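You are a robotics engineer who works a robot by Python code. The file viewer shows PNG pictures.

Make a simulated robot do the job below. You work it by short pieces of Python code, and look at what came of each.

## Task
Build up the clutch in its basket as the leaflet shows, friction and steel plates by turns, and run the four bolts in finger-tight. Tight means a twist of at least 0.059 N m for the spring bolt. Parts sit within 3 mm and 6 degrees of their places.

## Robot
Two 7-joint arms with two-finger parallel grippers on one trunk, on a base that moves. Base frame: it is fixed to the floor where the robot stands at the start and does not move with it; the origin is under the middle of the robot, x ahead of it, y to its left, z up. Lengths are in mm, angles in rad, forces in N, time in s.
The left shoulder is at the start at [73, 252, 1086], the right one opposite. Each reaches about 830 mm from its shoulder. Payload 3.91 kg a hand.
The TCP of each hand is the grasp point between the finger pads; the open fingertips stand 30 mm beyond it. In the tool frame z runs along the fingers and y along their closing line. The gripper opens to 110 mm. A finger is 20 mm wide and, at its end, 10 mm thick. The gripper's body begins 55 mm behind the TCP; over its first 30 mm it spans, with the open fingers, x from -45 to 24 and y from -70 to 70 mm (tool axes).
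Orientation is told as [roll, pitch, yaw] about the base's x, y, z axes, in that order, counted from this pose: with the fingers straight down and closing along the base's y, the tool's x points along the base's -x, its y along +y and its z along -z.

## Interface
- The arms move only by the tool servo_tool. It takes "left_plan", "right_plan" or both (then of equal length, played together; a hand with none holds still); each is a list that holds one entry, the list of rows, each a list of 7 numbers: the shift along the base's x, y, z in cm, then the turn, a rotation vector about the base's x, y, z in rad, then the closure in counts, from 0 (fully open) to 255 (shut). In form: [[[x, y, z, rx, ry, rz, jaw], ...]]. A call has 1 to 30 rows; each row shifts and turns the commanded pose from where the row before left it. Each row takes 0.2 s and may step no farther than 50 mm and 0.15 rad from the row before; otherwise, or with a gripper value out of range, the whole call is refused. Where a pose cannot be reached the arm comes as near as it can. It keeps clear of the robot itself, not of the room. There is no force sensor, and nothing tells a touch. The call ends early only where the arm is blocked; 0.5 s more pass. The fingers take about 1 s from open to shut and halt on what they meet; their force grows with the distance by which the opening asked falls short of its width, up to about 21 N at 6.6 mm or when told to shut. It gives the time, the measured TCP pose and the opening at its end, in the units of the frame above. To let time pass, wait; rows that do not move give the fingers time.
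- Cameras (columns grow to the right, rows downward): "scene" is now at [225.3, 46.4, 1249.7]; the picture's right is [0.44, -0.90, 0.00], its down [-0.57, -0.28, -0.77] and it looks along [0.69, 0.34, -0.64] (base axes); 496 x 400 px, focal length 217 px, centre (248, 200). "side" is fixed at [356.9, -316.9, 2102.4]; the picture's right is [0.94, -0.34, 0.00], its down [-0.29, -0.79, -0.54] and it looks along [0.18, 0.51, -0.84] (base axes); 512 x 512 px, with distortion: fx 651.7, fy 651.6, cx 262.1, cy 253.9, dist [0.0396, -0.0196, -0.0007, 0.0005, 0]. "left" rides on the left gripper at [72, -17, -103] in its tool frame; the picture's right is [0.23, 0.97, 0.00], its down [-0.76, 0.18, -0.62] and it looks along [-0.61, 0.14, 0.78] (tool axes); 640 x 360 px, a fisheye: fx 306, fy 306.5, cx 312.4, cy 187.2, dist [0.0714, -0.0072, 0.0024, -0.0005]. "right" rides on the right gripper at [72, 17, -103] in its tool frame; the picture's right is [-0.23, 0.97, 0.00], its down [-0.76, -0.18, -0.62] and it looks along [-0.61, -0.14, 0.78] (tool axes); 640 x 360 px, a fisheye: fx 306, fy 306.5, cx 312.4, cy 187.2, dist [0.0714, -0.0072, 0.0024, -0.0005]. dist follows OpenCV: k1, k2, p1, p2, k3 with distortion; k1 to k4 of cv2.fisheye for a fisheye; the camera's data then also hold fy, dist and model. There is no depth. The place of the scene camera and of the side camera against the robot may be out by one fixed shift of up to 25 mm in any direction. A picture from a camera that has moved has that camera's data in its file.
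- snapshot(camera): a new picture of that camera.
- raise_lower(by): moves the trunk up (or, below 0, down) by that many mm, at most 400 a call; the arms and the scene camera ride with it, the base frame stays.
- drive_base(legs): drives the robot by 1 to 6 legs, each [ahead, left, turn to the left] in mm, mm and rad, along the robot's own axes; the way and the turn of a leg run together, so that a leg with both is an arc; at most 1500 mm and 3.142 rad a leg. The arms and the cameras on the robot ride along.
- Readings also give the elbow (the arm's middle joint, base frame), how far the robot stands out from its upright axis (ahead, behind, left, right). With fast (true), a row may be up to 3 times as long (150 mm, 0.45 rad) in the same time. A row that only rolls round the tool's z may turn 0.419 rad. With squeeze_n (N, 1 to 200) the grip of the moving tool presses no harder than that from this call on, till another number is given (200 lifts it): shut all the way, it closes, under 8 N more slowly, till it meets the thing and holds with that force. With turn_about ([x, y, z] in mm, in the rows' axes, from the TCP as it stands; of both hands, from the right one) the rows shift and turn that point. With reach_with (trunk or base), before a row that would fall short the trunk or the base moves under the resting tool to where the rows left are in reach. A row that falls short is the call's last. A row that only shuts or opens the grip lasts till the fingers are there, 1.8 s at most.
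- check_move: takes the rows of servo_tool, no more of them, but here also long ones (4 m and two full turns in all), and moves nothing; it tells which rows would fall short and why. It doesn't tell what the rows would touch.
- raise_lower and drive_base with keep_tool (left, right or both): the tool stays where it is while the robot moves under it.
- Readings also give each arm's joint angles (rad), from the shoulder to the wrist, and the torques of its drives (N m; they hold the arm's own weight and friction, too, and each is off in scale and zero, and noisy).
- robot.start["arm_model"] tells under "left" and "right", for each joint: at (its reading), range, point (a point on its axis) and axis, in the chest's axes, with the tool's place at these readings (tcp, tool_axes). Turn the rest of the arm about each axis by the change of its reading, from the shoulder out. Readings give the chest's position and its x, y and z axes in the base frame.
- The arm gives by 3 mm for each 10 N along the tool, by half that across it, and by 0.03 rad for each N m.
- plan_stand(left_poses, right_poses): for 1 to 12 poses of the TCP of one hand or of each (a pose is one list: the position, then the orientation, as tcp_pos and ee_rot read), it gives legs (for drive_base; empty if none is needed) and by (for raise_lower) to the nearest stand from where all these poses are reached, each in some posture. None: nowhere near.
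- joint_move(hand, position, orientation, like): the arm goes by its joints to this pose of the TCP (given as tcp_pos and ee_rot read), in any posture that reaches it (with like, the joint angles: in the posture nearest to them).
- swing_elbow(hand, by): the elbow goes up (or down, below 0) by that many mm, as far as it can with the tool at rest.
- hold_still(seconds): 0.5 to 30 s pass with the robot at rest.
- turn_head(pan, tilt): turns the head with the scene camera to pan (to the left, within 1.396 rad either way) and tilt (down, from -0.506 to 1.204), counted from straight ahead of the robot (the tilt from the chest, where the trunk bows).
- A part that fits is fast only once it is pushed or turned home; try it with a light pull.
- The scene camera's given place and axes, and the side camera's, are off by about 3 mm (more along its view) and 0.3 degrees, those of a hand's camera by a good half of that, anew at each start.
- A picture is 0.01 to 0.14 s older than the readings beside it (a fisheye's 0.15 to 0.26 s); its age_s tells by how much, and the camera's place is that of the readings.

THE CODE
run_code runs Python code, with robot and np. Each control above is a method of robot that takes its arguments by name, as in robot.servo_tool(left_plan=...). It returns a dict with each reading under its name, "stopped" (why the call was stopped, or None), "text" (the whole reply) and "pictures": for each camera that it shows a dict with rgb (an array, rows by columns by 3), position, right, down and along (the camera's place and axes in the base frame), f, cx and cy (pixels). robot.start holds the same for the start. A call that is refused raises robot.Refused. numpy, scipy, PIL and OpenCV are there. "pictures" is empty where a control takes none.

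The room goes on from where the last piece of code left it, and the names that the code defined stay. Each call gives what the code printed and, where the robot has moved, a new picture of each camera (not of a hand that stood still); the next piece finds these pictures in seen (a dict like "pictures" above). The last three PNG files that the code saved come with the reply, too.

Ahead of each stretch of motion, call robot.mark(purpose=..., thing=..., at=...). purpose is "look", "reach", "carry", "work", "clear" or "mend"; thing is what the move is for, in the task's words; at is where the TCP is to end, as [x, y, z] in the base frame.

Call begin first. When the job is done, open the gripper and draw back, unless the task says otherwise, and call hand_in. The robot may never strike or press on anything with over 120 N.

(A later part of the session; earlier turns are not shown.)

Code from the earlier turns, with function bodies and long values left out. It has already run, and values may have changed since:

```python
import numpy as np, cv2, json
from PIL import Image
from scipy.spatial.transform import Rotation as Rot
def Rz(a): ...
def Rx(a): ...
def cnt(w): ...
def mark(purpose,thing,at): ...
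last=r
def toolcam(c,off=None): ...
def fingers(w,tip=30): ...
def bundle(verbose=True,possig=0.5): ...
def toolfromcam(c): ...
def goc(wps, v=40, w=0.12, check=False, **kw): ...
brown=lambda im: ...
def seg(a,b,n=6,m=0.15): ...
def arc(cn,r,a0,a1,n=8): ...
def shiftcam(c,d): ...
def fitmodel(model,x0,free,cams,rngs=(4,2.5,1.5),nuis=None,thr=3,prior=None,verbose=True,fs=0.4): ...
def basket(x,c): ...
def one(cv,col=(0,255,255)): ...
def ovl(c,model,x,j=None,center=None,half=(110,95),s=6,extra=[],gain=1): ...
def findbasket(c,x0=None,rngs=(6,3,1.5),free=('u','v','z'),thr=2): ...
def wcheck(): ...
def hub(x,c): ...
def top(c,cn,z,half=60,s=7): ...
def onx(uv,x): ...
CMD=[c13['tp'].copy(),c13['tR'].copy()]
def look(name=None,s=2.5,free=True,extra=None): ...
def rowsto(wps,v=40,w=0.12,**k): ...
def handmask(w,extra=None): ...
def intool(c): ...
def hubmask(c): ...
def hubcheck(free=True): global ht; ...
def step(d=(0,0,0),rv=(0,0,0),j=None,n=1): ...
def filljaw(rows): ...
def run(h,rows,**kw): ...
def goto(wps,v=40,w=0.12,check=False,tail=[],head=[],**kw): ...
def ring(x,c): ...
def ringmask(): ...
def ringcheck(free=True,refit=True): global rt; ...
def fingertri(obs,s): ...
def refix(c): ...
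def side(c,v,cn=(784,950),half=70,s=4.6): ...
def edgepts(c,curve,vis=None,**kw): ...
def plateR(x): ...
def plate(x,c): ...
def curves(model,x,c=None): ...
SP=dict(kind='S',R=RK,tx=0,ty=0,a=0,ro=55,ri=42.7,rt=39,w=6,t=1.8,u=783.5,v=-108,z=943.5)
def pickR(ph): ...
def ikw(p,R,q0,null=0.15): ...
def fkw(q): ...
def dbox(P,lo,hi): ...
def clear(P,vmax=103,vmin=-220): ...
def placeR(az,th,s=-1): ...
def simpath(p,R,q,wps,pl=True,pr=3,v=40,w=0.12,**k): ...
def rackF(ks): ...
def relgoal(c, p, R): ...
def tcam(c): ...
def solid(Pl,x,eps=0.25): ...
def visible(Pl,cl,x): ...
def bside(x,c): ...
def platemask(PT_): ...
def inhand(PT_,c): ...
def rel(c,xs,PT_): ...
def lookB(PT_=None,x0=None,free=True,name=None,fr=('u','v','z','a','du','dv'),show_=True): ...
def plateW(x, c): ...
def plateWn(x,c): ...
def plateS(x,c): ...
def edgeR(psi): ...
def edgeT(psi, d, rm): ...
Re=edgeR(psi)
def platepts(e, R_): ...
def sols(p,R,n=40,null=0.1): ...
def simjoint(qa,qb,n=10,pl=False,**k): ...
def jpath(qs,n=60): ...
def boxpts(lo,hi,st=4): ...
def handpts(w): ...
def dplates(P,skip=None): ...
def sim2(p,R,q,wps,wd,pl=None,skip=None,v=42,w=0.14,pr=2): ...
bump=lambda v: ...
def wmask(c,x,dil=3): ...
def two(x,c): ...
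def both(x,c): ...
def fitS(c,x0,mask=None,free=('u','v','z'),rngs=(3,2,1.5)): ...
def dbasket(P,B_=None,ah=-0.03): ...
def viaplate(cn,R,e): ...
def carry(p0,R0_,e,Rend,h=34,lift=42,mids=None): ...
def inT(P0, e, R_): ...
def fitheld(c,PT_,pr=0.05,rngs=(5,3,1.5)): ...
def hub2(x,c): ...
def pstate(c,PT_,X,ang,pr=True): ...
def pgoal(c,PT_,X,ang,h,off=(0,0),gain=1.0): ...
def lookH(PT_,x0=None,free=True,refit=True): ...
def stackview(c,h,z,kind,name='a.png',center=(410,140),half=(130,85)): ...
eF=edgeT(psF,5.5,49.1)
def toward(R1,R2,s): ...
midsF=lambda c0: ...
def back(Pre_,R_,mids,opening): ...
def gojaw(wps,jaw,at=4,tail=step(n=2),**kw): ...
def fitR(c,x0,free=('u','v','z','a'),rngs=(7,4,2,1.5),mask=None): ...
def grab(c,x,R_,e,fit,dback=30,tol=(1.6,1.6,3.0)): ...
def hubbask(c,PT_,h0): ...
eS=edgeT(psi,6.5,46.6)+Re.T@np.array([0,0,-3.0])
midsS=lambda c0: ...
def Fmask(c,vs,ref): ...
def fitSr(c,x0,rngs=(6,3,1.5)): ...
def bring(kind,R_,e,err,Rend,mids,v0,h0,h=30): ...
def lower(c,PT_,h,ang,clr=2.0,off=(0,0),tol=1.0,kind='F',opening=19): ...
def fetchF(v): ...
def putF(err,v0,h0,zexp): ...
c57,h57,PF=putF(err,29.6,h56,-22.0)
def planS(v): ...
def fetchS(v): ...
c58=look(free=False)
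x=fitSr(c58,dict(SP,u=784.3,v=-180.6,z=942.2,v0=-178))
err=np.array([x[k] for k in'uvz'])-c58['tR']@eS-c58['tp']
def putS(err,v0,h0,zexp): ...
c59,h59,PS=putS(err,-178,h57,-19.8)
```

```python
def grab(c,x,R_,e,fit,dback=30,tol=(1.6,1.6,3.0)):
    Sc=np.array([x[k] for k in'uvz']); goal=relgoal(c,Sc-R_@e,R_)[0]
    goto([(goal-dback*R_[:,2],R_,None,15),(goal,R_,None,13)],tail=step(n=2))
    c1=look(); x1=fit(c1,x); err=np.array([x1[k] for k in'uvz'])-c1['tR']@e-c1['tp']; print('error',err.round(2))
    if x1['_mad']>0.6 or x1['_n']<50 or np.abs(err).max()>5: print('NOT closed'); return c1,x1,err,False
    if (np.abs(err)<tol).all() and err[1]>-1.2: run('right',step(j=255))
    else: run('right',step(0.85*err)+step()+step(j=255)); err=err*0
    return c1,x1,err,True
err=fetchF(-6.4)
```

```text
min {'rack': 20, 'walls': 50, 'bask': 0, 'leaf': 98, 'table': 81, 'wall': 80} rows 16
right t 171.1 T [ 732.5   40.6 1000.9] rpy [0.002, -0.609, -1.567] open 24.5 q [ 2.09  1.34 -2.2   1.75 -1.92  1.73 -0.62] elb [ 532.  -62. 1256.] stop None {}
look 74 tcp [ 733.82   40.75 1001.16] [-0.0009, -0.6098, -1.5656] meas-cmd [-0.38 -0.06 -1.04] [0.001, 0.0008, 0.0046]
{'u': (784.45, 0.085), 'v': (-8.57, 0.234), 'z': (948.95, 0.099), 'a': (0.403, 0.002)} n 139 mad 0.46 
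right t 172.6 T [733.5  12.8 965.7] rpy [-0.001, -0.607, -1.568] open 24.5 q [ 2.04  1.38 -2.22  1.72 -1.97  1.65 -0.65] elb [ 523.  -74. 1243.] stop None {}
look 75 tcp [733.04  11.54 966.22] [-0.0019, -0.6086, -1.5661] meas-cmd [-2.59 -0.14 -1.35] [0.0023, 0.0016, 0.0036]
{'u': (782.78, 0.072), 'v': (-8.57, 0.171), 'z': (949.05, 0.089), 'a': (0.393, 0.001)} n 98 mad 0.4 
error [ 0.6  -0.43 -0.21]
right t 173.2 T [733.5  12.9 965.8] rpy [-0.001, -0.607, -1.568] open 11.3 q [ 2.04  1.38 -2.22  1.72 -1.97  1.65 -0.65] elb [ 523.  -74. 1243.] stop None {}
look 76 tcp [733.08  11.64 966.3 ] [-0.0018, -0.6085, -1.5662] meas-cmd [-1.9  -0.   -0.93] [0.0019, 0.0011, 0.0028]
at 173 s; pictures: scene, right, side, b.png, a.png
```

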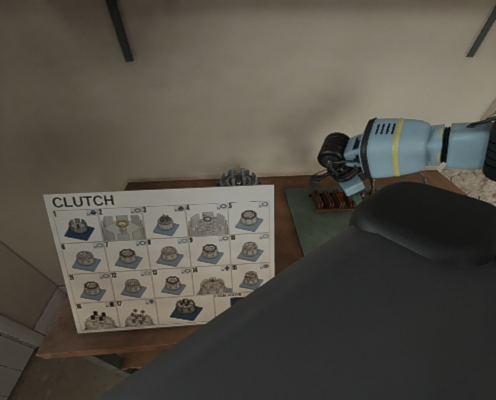

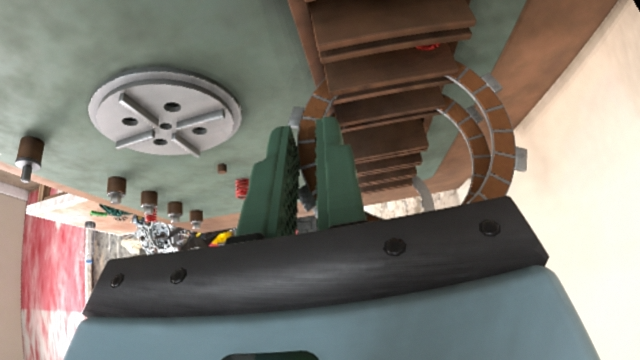

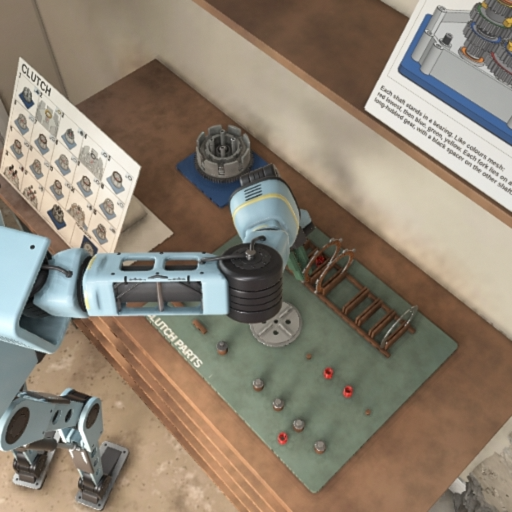

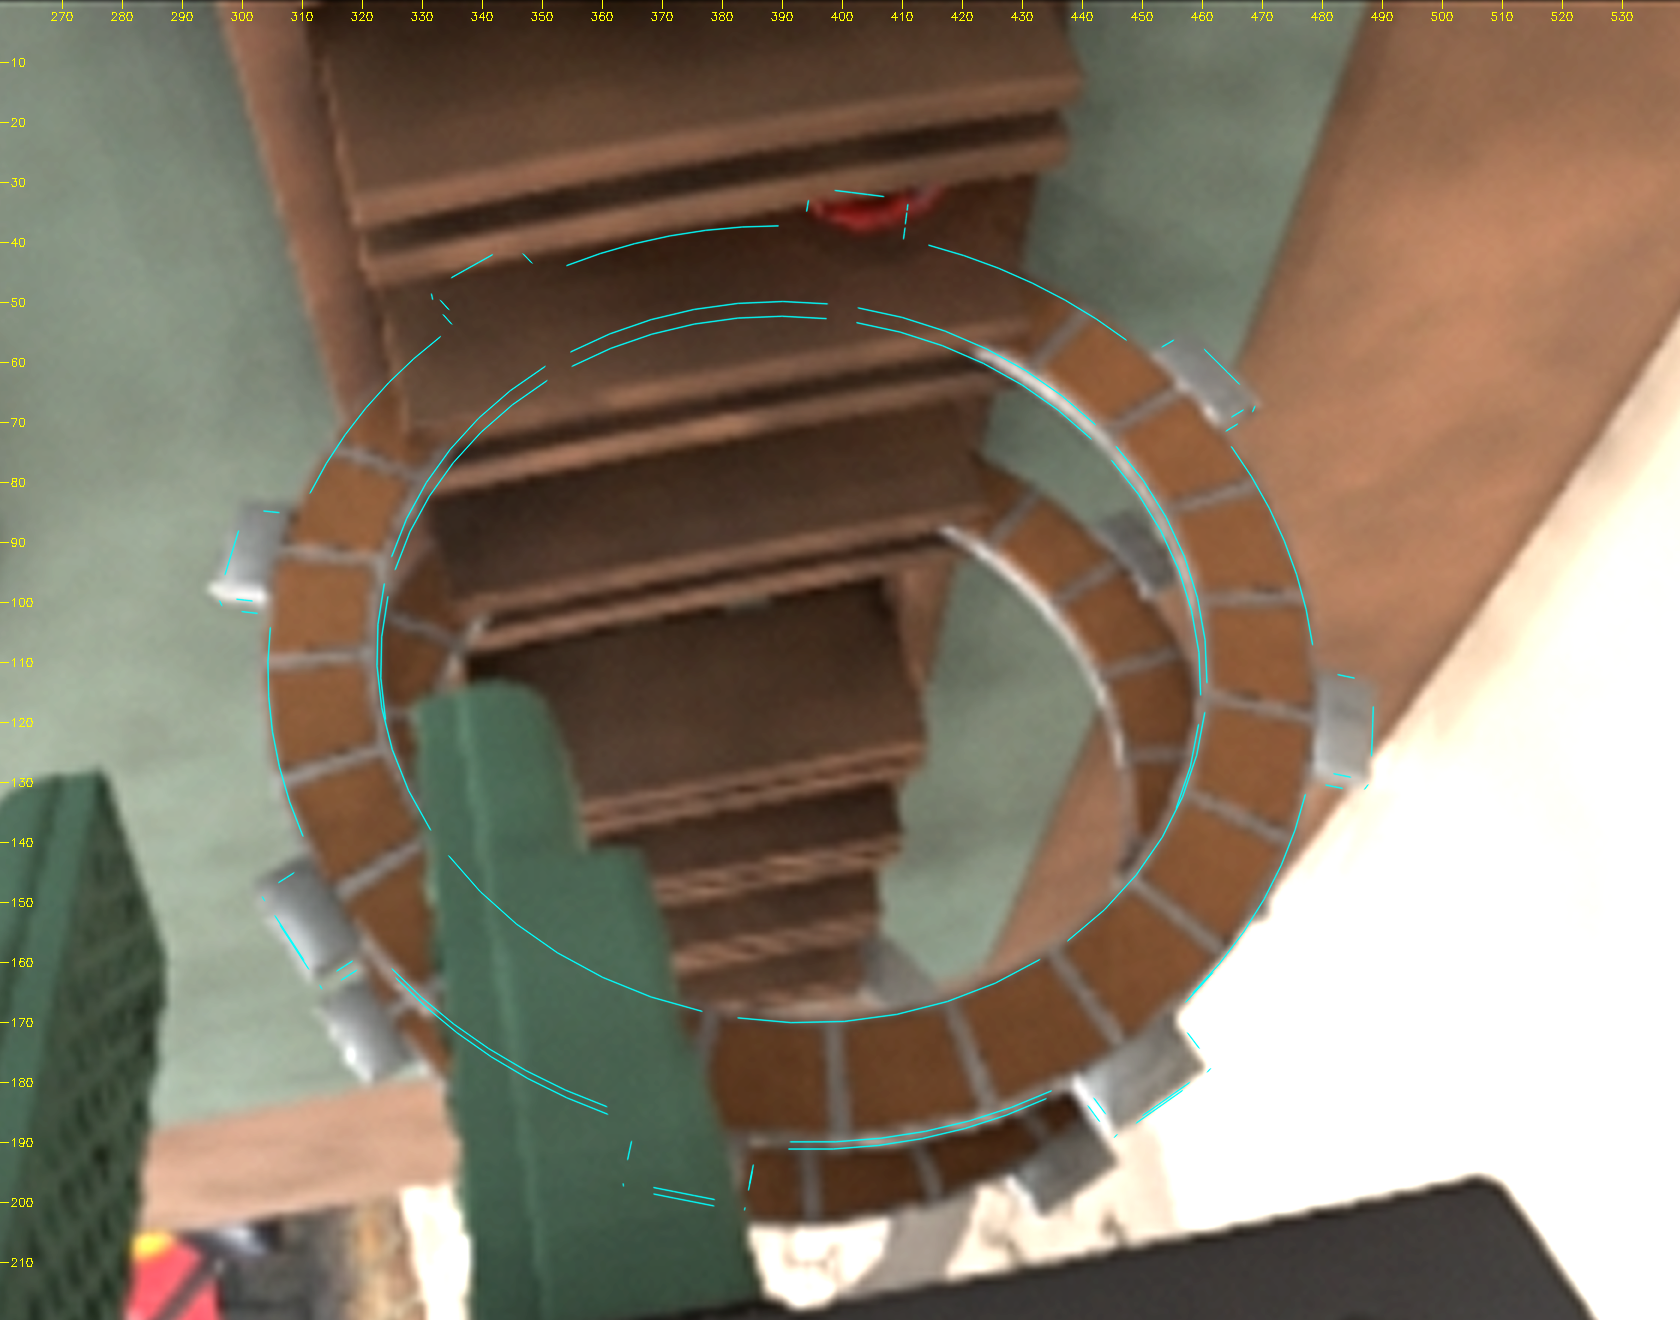

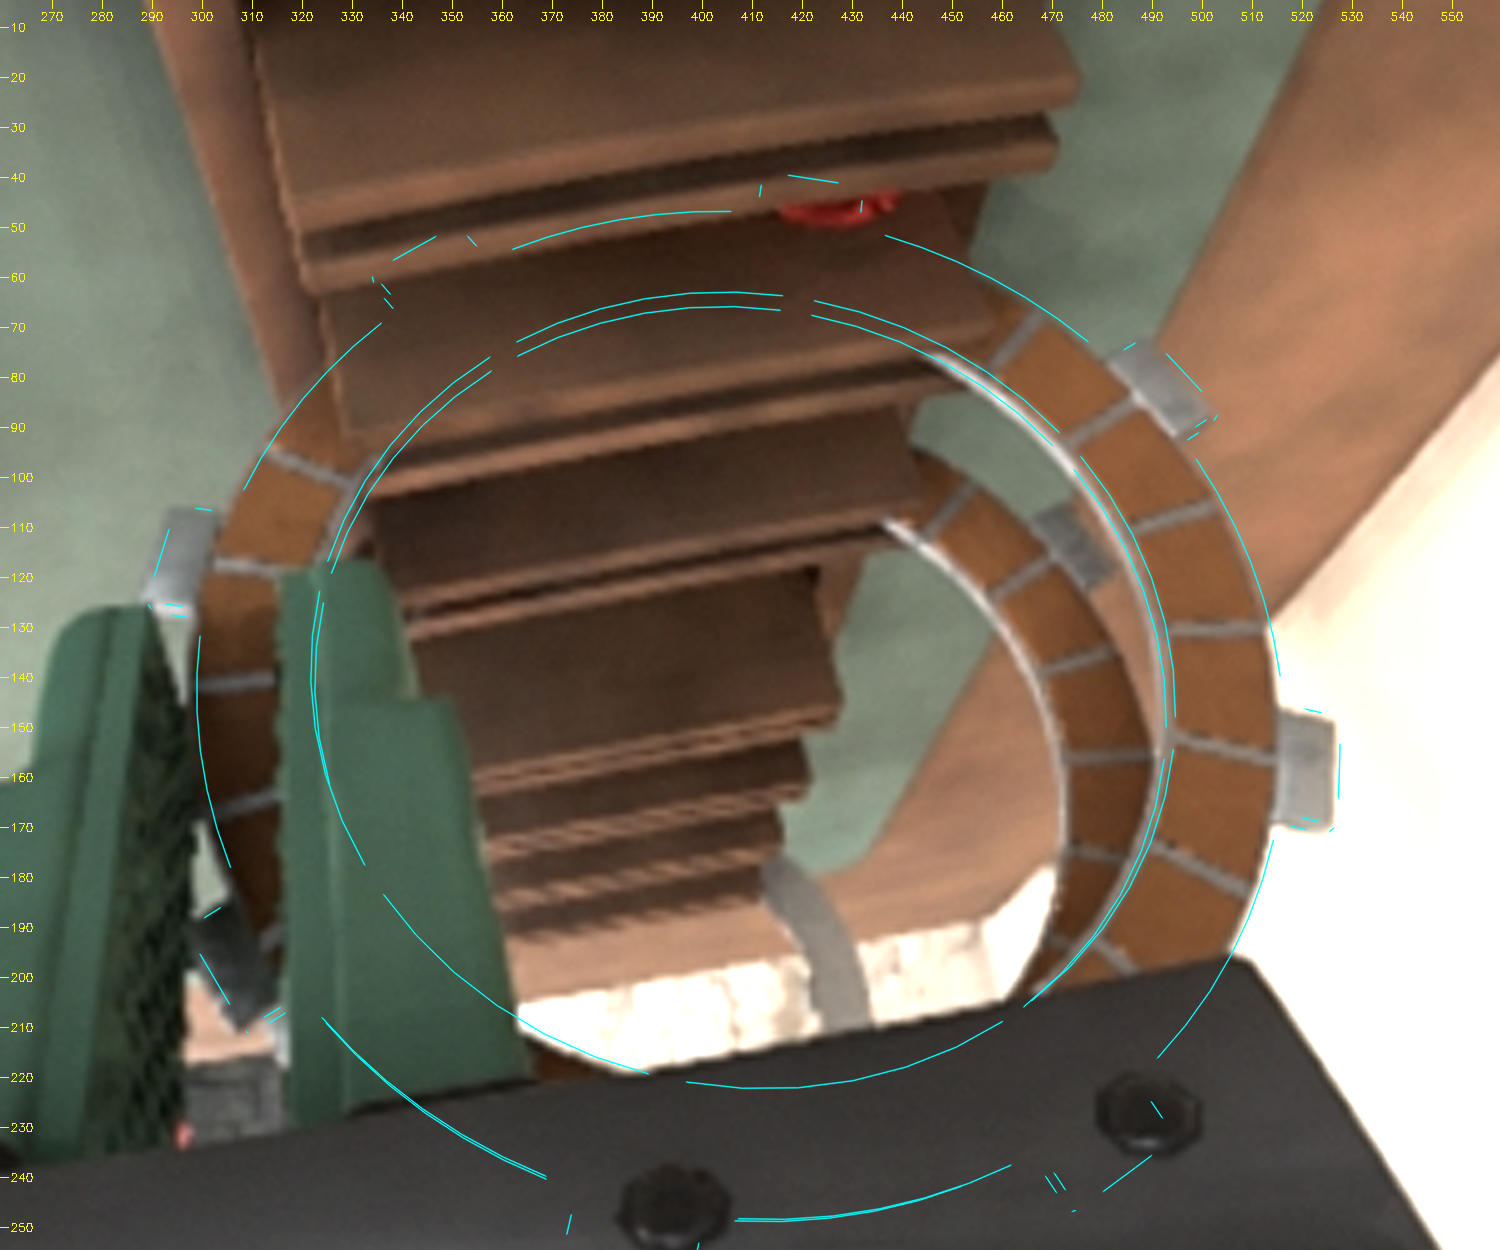

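```python
eF=eF+np.array([0.3,0,0]) if False else eF
c60,h60,PF=putF(np.array(err)*[0,1,1]+[0,0.8,0.8],-6.4,h59,-17.6)
```

```text
right t 177.1 T [ 794.4  329.9 1014.8] rpy [-0.004, 0.958, -1.197] open 11.2 q [ 1.7   0.99 -1.81  1.09 -0.44  1.2  -1.7 ] elb [ 597.   38. 1213.] stop None {}
look 77 tcp [ 794.55  331.38 1013.6 ] [0.0, 0.959, -1.1916] meas-cmd [-1.81  0.97 -2.92] [-0.0009, -0.0004, -0.0005]
{'u': (-6.1, 0.12), 'v': (48.94, 0.147), 'z': (25.03, 0.171), 'tx': (-0.019, 0.005), 'ty': (-0.01, 0.004), 'a': (0.398, 0.002)} n 151 mad 0.34 
[-6.67 48.3  24.51]
{'u': (834.61, 0.05), 'v': (363.99, 0.137), 'z': (968.47, 0.251), 'ah': (0.068, 0.002)} n 169 mad 0.19 
{'u': (834.67, 0.046), 'v': (364.31, 0.125), 'z': (967.62, 0.222), 'a': (-0.008, 0.001)} n 241 mad 0.37 
plate-axis [-0.88  1.28 25.76] yaw err -0.0003 tilt fix [ 0.02 -0.01] finger corner over rim 19.7
right t 178.4 T [797.5 329.2 997.8] rpy [0.029, 0.965, -1.165] open 11.2 q [ 1.65  0.98 -1.8   1.06 -0.43  1.19 -1.75] elb [ 596.   43. 1205.] stop None {}
look 78 tcp [797.4  330.46 997.2 ] [0.0379, 0.9634, -1.1596] meas-cmd [0.96 1.31 0.26] [-0.0055, -0.0045, 0.0031]
{'u': (-6.36, 0.124), 'v': (48.8, 0.129), 'z': (25.02, 0.175), 'tx': (-0.013, 0.005), 'ty': (-0.0, 0.004), 'a': (0.397, 0.002)} n 148 mad 0.3 
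{'u': (835.66, 0.049), 'v': (364.07, 0.102), 'z': (968.06, 0.183), 'ah': (0.073, 0.002)} n 176 mad 0.21 
{'u': (835.79, 0.044), 'v': (364.38, 0.114), 'z': (968.38, 0.219), 'a': (-0.009, 0.002)} n 170 mad 0.26 
plate-axis [ 1.16  0.35 10.7 ] yaw err 0.0007 tilt fix [-0.01  0.01] finger corner over rim 3.4
plate-axis [ 1.23  0.55 10.91] yaw err 0.0017 tilt fix [0. 0.] finger corner over rim 3.4
right t 179.1 T [796.3 329.6 997.1] rpy [0.031, 0.966, -1.165] open 11.2 q [ 1.65  0.98 -1.8   1.06 -0.43  1.19 -1.75] elb [ 597.   44. 1204.] stop None {}
look 79 tcp [796.43 328.99 996.83] [0.0335, 0.9634, -1.1628] meas-cmd [ 0.71 -0.13  0.84] [-0.0054, -0.0013, 0.0029]
{'u': (-6.4, 0.134), 'v': (48.6, 0.146), 'z': (25.37, 0.194), 'tx': (-0.005, 0.005), 'ty': (-0.004, 0.004), 'a': (0.391, 0.002)} n 142 mad 0.31 
{'u': (835.44, 0.046), 'v': (362.3, 0.104), 'z': (969.1, 0.183), 'ah': (0.073, 0.002)} n 171 mad 0.2 
{'u': (835.58, 0.041), 'v': (362.65, 0.113), 'z': (969.3, 0.214), 'a': (-0.014, 0.002)} n 185 mad 0.28 
plate-axis [0.07 0.83 8.93] yaw err -0.0001 tilt fix [-0.01  0.01] finger corner over rim 2.1
plate-axis [0.42 0.85 9.38] yaw err 0.0070 tilt fix [0.01 0.  ] finger corner over rim 2.1
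right t 179.9 T [796.4 329.4 997. ] rpy [0.032, 0.965, -1.167] open 18.8 q [ 1.65  0.98 -1.8   1.06 -0.43  1.19 -1.75] elb [ 597.   44. 1204.] stop None {}
look 80 tcp [796.55 328.83 996.73] [0.0332, 0.9635, -1.1633] meas-cmd [ 0.65 -0.26  0.54] [-0.0043, -0.0008, 0.0021]
{'u': (835.27, 0.053), 'v': (363.04, 0.12), 'z': (968.94, 0.203), 'ah': (0.073, 0.002)} n 159 mad 0.2 
{'u': (835.25, 0.035), 'v': (363.06, 0.06), 'z': (968.56, 0.093), 'a': (-0.008, 0.001)} n 394 mad 0.32
at 180 s; pictures: scene, right, side, a.png
```

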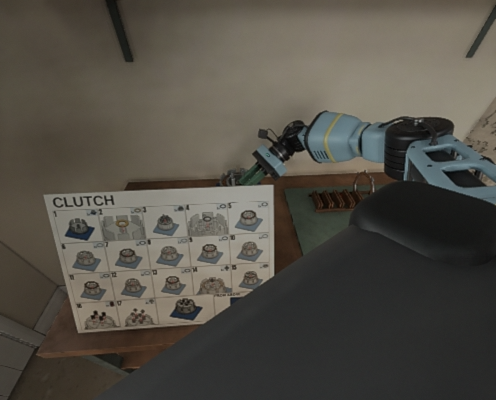

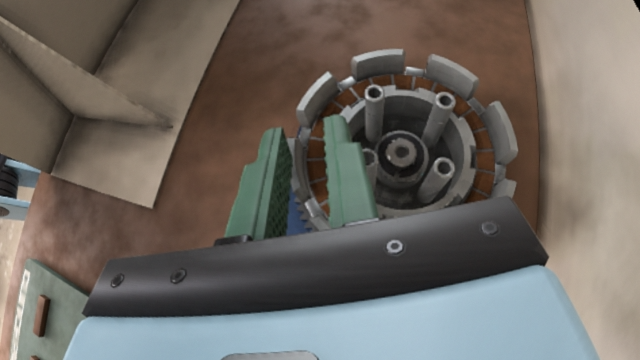

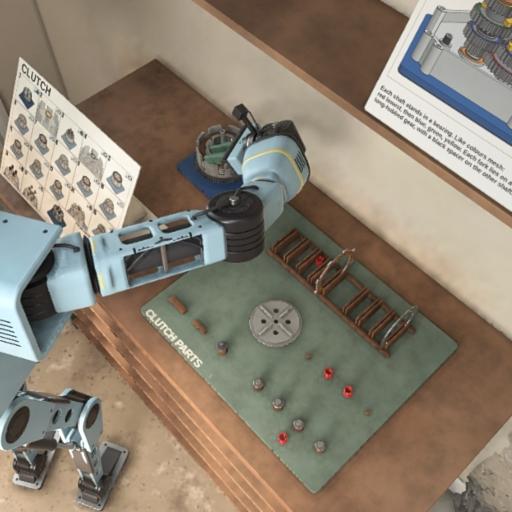

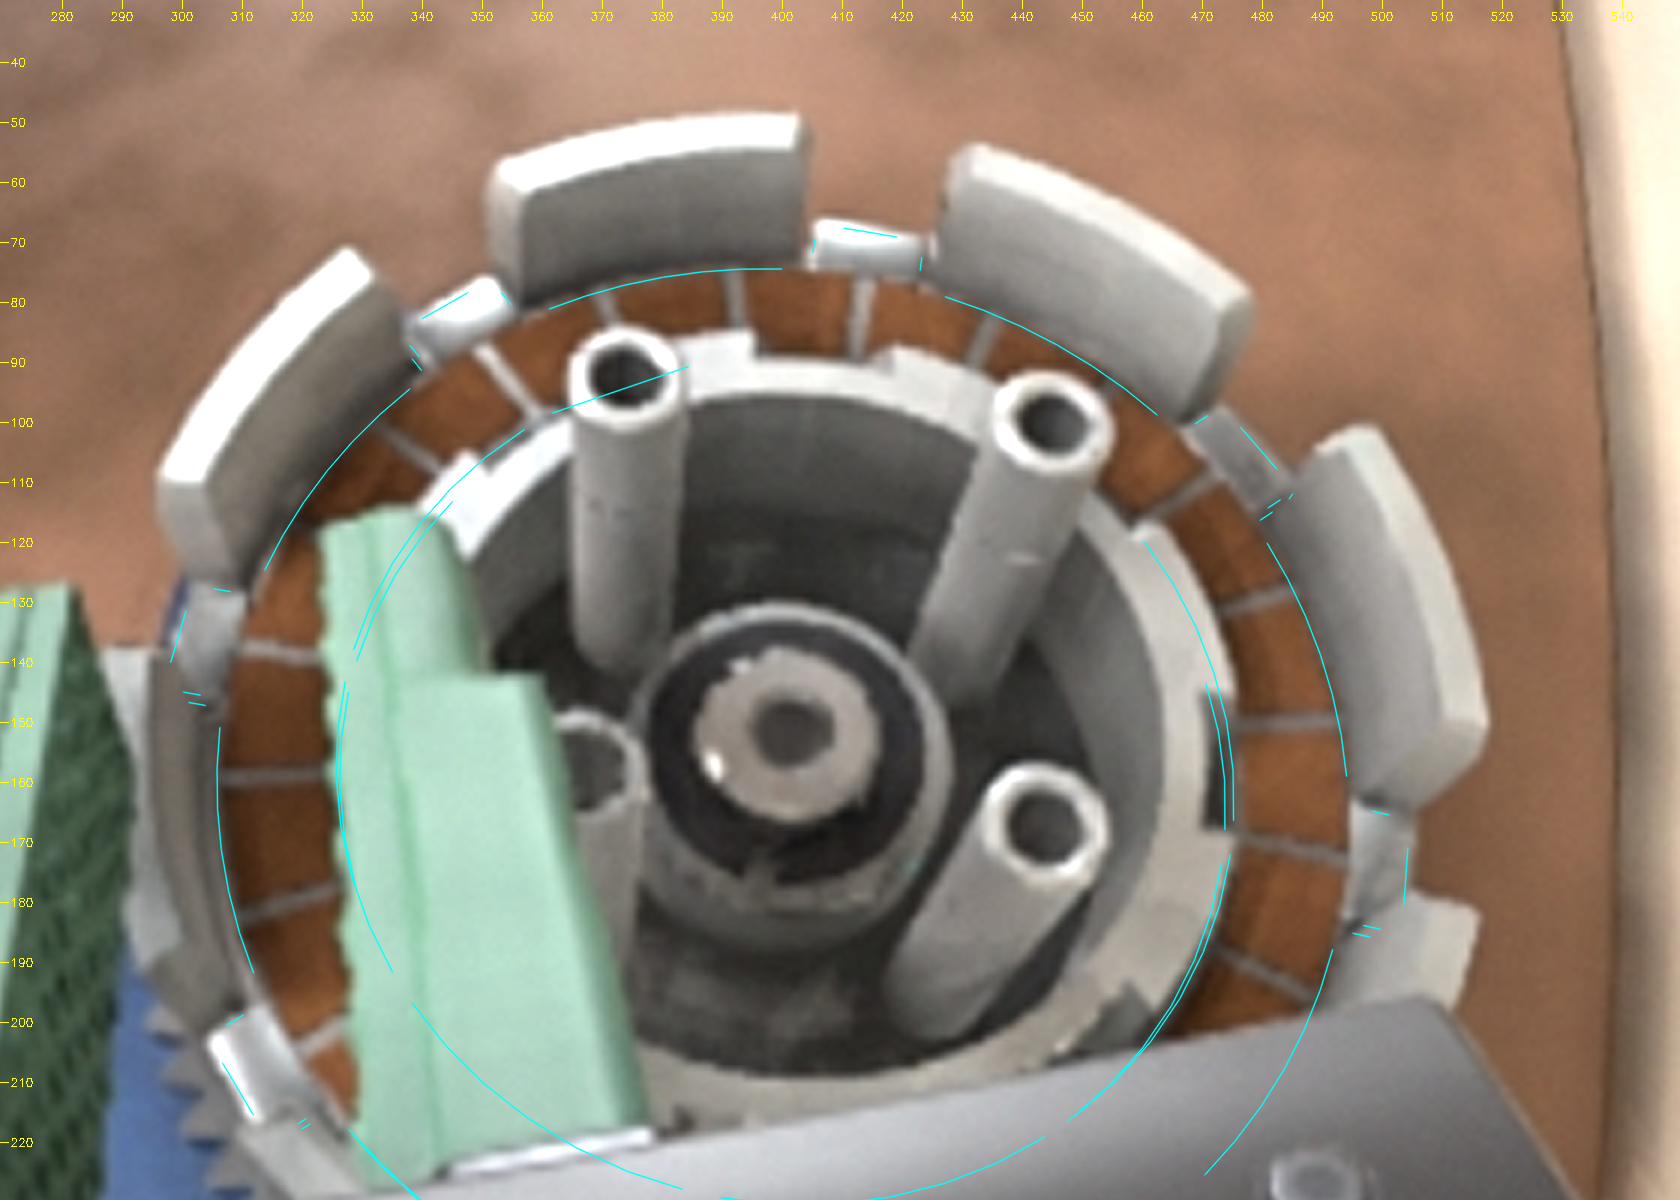

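```python
err=fetchS(-214)
```

```text
min {'rack': 11, 'walls': 59, 'bask': 0, 'leaf': 136, 'table': 85, 'wall': 39} rows 17
  min {'rack': 32, 'walls': 10, 'bask': 380, 'leaf': 162, 'table': 43, 'wall': 138} rows 5
every row is in reach
right t 183.8 T [ 735.5 -183.6 1013.4] rpy [0.002, -0.351, -1.579] open 26.9 q [ 2.1   1.76 -1.94  1.38 -1.96  1.55 -1.38] elb [ 429. -140. 1215.] stop None {}
look 81 tcp [ 738.19 -183.37 1013.36] [0.0023, -0.3502, -1.5745] meas-cmd [ 1.19 -1.81  0.67] [-0.0012, -0.0021, -0.0029]
{'u': (784.33, 0.07), 'v': (-214.19, 0.195), 'z': (943.72, 0.16)} n 136 mad 0.33 
right t 185.3 T [ 735.7 -198.6  964.8] rpy [0.002, -0.351, -1.579] open 26.9 q [ 2.02  1.73 -2.05  1.3  -1.89  1.37 -1.38] elb [ 437. -135. 1222.] stop None {}
look 82 tcp [ 736.05 -199.39  965.42] [0.0017, -0.3498, -1.5726] meas-cmd [-0.78 -0.11  0.89] [-0.0007, -0.0016, -0.0012]
{'u': (783.7, 0.055), 'v': (-215.84, 0.131), 'z': (945.05, 0.107)} n 108 mad 0.32 
error [ 1.04 -3.23 -0.44]
right t 186.4 T [ 737.  -202.1  963.2] rpy [0.002, -0.351, -1.579] open 14.5 q [ 2.02  1.72 -2.05  1.29 -1.89  1.36 -1.38] elb [ 439. -137. 1218.] stop None {}
look 83 tcp [ 736.62 -202.1   963.21] [-0.0001, -0.3503, -1.5748] meas-cmd [-0.89 -0.05 -1.18] [-0.0011, 0.0004, -0.0038]
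at 186 s; pictures: scene, right, side, b.png, a.png
```

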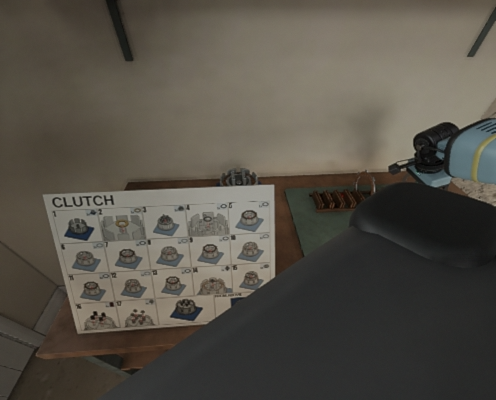

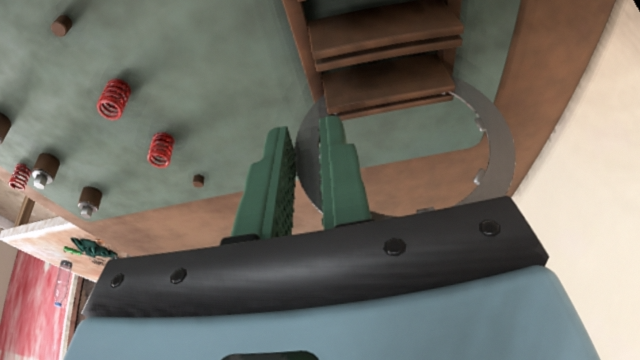

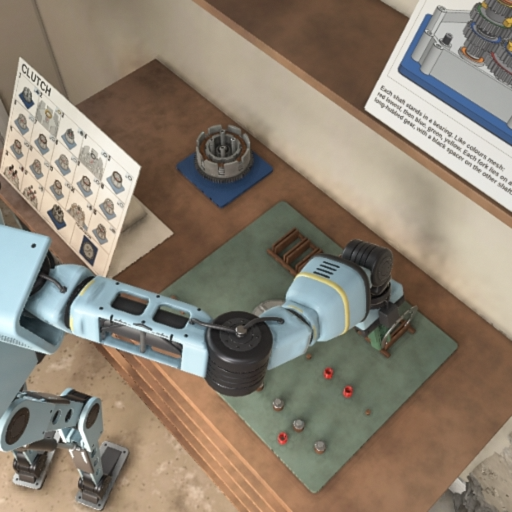

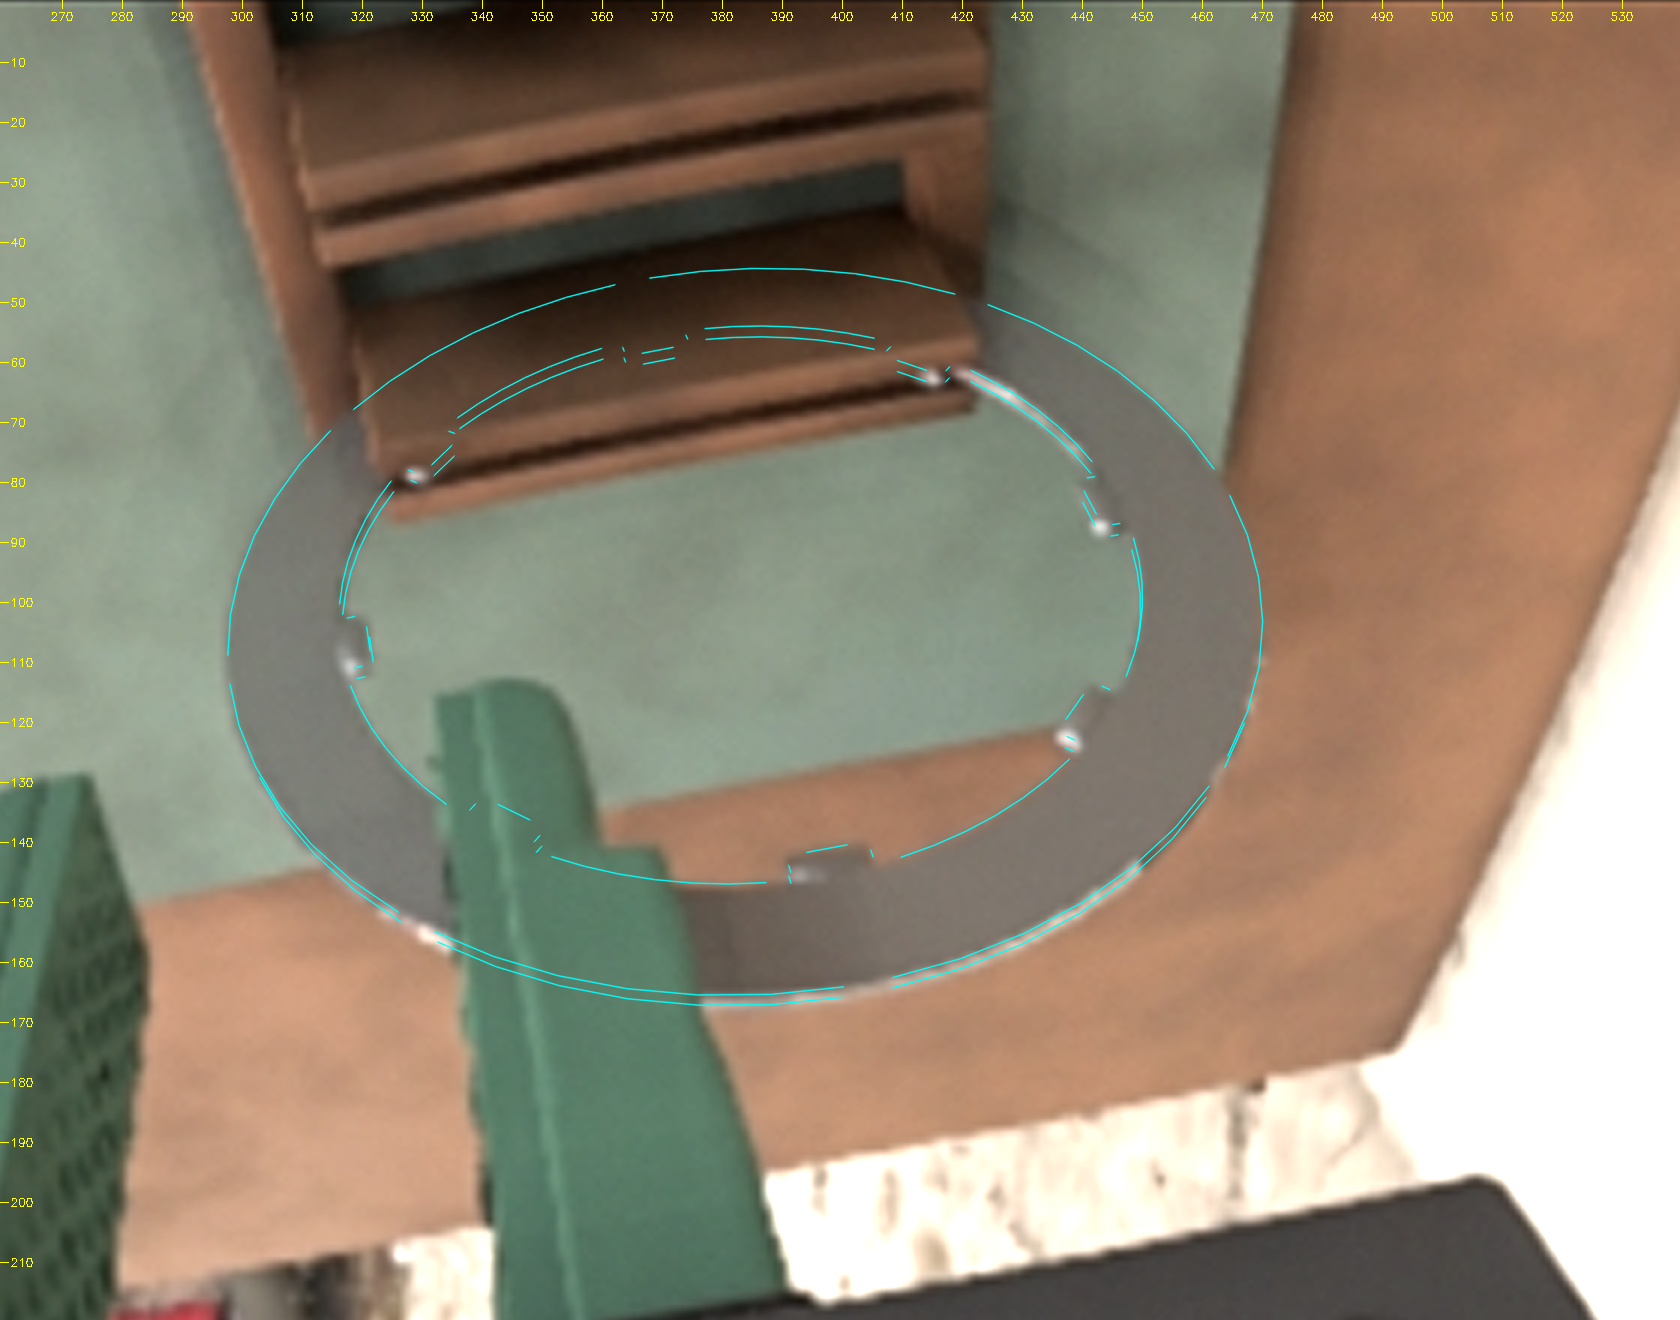

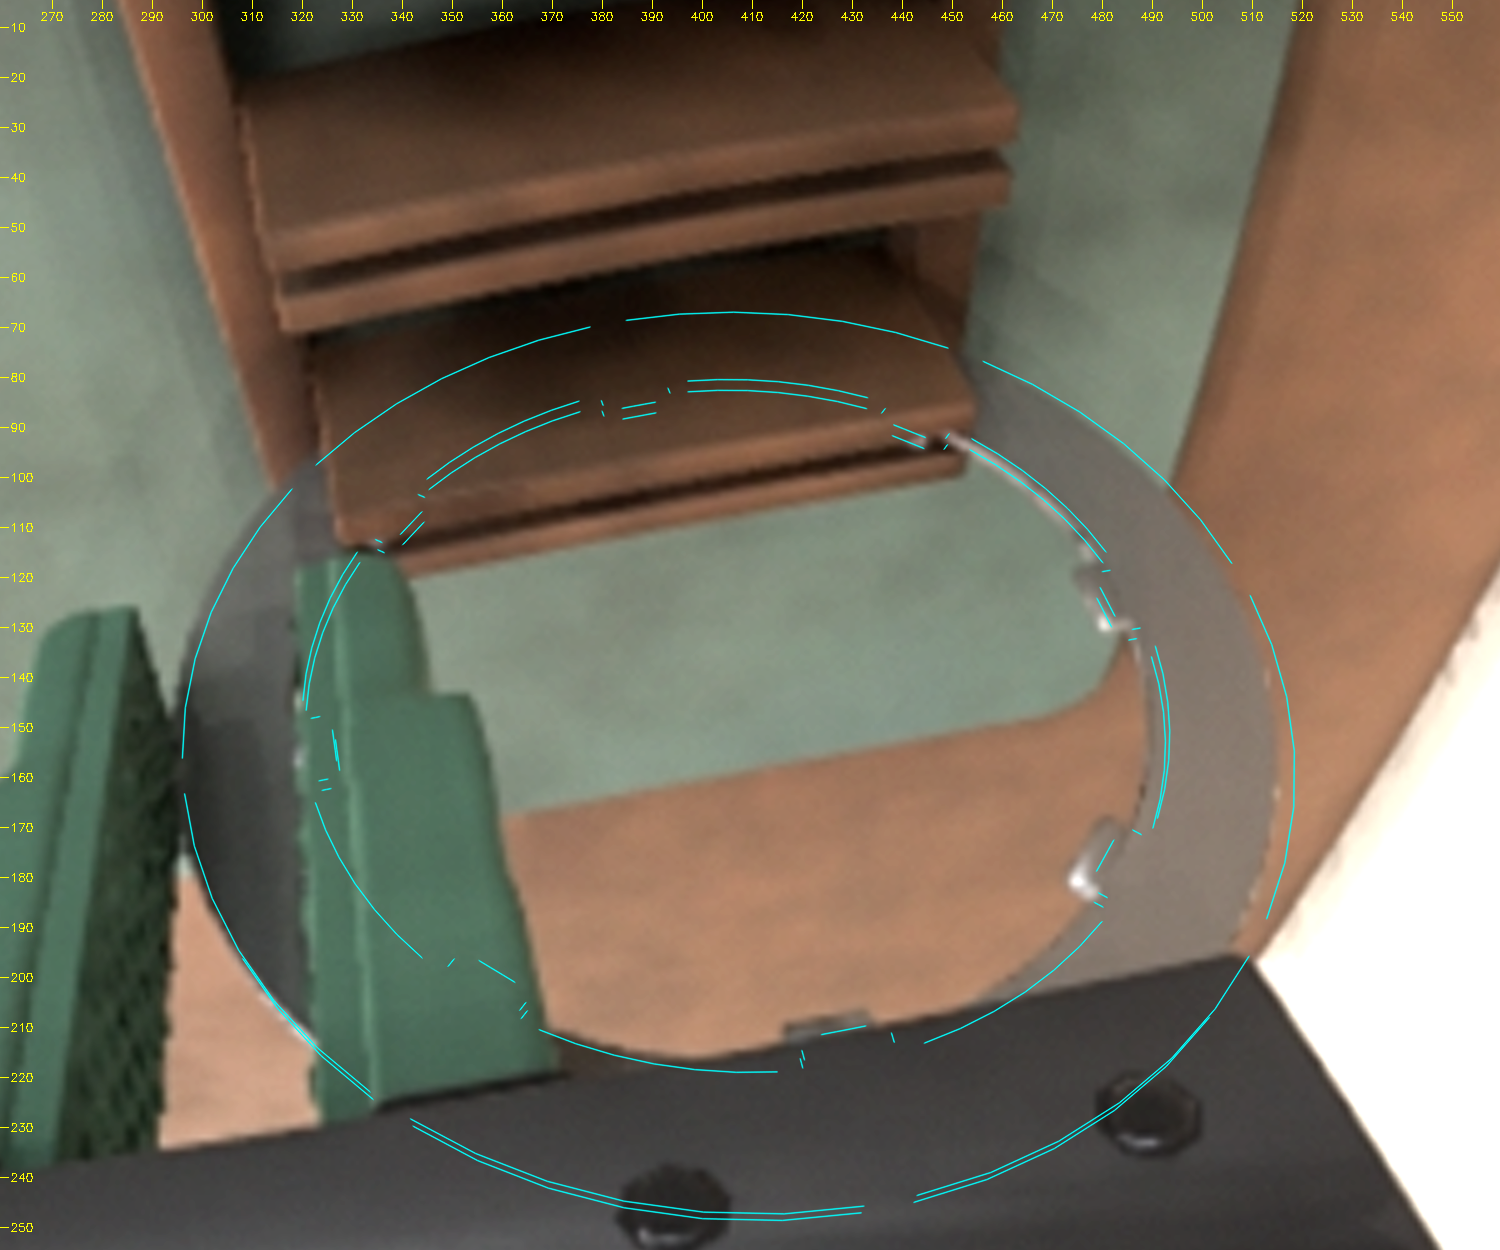

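```python
c61,h61,PS=putS(err,-214,h60,-15.4)
```

```text
min {'rack': 12, 'walls': 0, 'bask': 6, 'leaf': 101, 'table': 0, 'wall': 49} rows 20
right t 190.9 T [ 789.7  341.5 1010.2] rpy [-0.006, 1.223, -1.517] open 14.5 q [ 1.71  1.1  -2.01  1.32  0.07  0.83 -1.92] elb [ 579.    4. 1217.] stop None {}
look 84 tcp [ 790.64  342.77 1010.09] [0.0013, 1.2204, -1.508] meas-cmd [-0.06  2.14 -1.07] [-0.0013, -0.0005, 0.0007]
{'u': (-6.29, 0.186), 'v': (45.54, 0.129), 'z': (23.3, 0.223), 'tx': (0.009, 0.003), 'ty': (-0.001, 0.004), 'a': (-0.007, 0.003)} n 150 mad 0.32 
[-5.52 45.8  23.32]
{'u': (835.09, 0.076), 'v': (364.1, 0.21), 'z': (969.25, 0.276), 'ah': (0.071, 0.003)} n 144 mad 0.22 
{'u': (835.2, 0.055), 'v': (364.07, 0.148), 'z': (968.88, 0.174), 'a': (-0.008, 0.002)} n 187 mad 0.24 
plate-axis [-0.2   1.16 26.95] yaw err -0.0160 tilt fix [0.   0.01] finger corner over rim 21.1
right t 192.2 T [791.4 339.2 992.5] rpy [-0.035, 1.222, -1.541] open 14.5 q [ 1.66  1.08 -1.99  1.28  0.09  0.85 -1.96] elb [ 579.   10. 1209.] stop None {}
look 85 tcp [791.9  339.83 992.42] [-0.0269, 1.2213, -1.5339] meas-cmd [ 1.14  0.02 -0.42] [-0.0021, -0.0003, -0.0028]
{'u': (-6.1, 0.191), 'v': (45.7, 0.129), 'z': (23.27, 0.214), 'tx': (0.007, 0.003), 'ty': (-0.004, 0.004), 'a': (-0.002, 0.004)} n 158 mad 0.53 
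{'u': (835.67, 0.074), 'v': (364.16, 0.184), 'z': (969.09, 0.211), 'ah': (0.069, 0.003)} n 147 mad 0.21 
{'u': (835.84, 0.047), 'v': (364.64, 0.129), 'z': (969.16, 0.182), 'a': (-0.021, 0.002)} n 144 mad 0.28 
plate-axis [ 0.48 -1.76  9.22] yaw err -0.0094 tilt fix [ 0. -0.] finger corner over rim 3.7
plate-axis [ 0.32 -1.81  9.03] yaw err -0.0141 tilt fix [ 0. -0.] finger corner over rim 3.7
right t 193.1 T [790.9 341.6 992.6] rpy [-0.035, 1.22, -1.541] open 14.5 q [ 1.66  1.08 -1.99  1.28  0.09  0.84 -1.96] elb [ 579.   10. 1209.] stop None {}
look 86 tcp [791.82 341.92 993.27] [-0.0259, 1.222, -1.5311] meas-cmd [1.37 0.68 1.25] [-0.001, -0.0005, -0.0003]
{'u': (-6.18, 0.193), 'v': (45.67, 0.126), 'z': (23.22, 0.212), 'tx': (0.007, 0.003), 'ty': (-0.002, 0.005), 'a': (-0.004, 0.004)} n 154 mad 0.49 
{'u': (835.33, 0.069), 'v': (364.12, 0.179), 'z': (970.07, 0.208), 'ah': (0.071, 0.002)} n 144 mad 0.22 
{'u': (835.56, 0.053), 'v': (364.82, 0.147), 'z': (969.86, 0.192), 'a': (-0.016, 0.002)} n 145 mad 0.31 
plate-axis [0.68 0.39 9.06] yaw err -0.0108 tilt fix [ 0. -0.] finger corner over rim 3.6
plate-axis [0.55 0.41 8.92] yaw err -0.0140 tilt fix [0. 0.] finger corner over rim 3.6
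right t 193.8 T [789.1 341.6 991.5] rpy [-0.035, 1.22, -1.541] open 14.5 q [ 1.66  1.08 -1.99  1.28  0.09  0.84 -1.96] elb [ 579.   10. 1206.] stop None {}
look 87 tcp [789.4  342.17 991.51] [-0.0282, 1.221, -1.5352] meas-cmd [-0.62  1.08 -0.18] [-0.0018, 0.0003, -0.0021]
{'u': (-6.08, 0.199), 'v': (45.73, 0.13), 'z': (23.29, 0.215), 'tx': (0.006, 0.003), 'ty': (-0.005, 0.004), 'a': (-0.001, 0.003)} n 159 mad 0.57 
{'u': (834.9, 0.071), 'v': (364.19, 0.192), 'z': (969.41, 0.217), 'ah': (0.071, 0.002)} n 145 mad 0.21 
{'u': (835.08, 0.054), 'v': (364.75, 0.131), 'z': (969.33, 0.182), 'a': (-0.018, 0.002)} n 159 mad 0.32 
plate-axis [-1.23  0.57  7.97] yaw err -0.0093 tilt fix [ 0.01 -0.  ] finger corner over rim 2.5
plate-axis [-1.42  0.5   7.77] yaw err -0.0155 tilt fix [ 0. -0.] finger corner over rim 2.5
NOT released
at 194 s; pictures: scene, right, side, a.png
```

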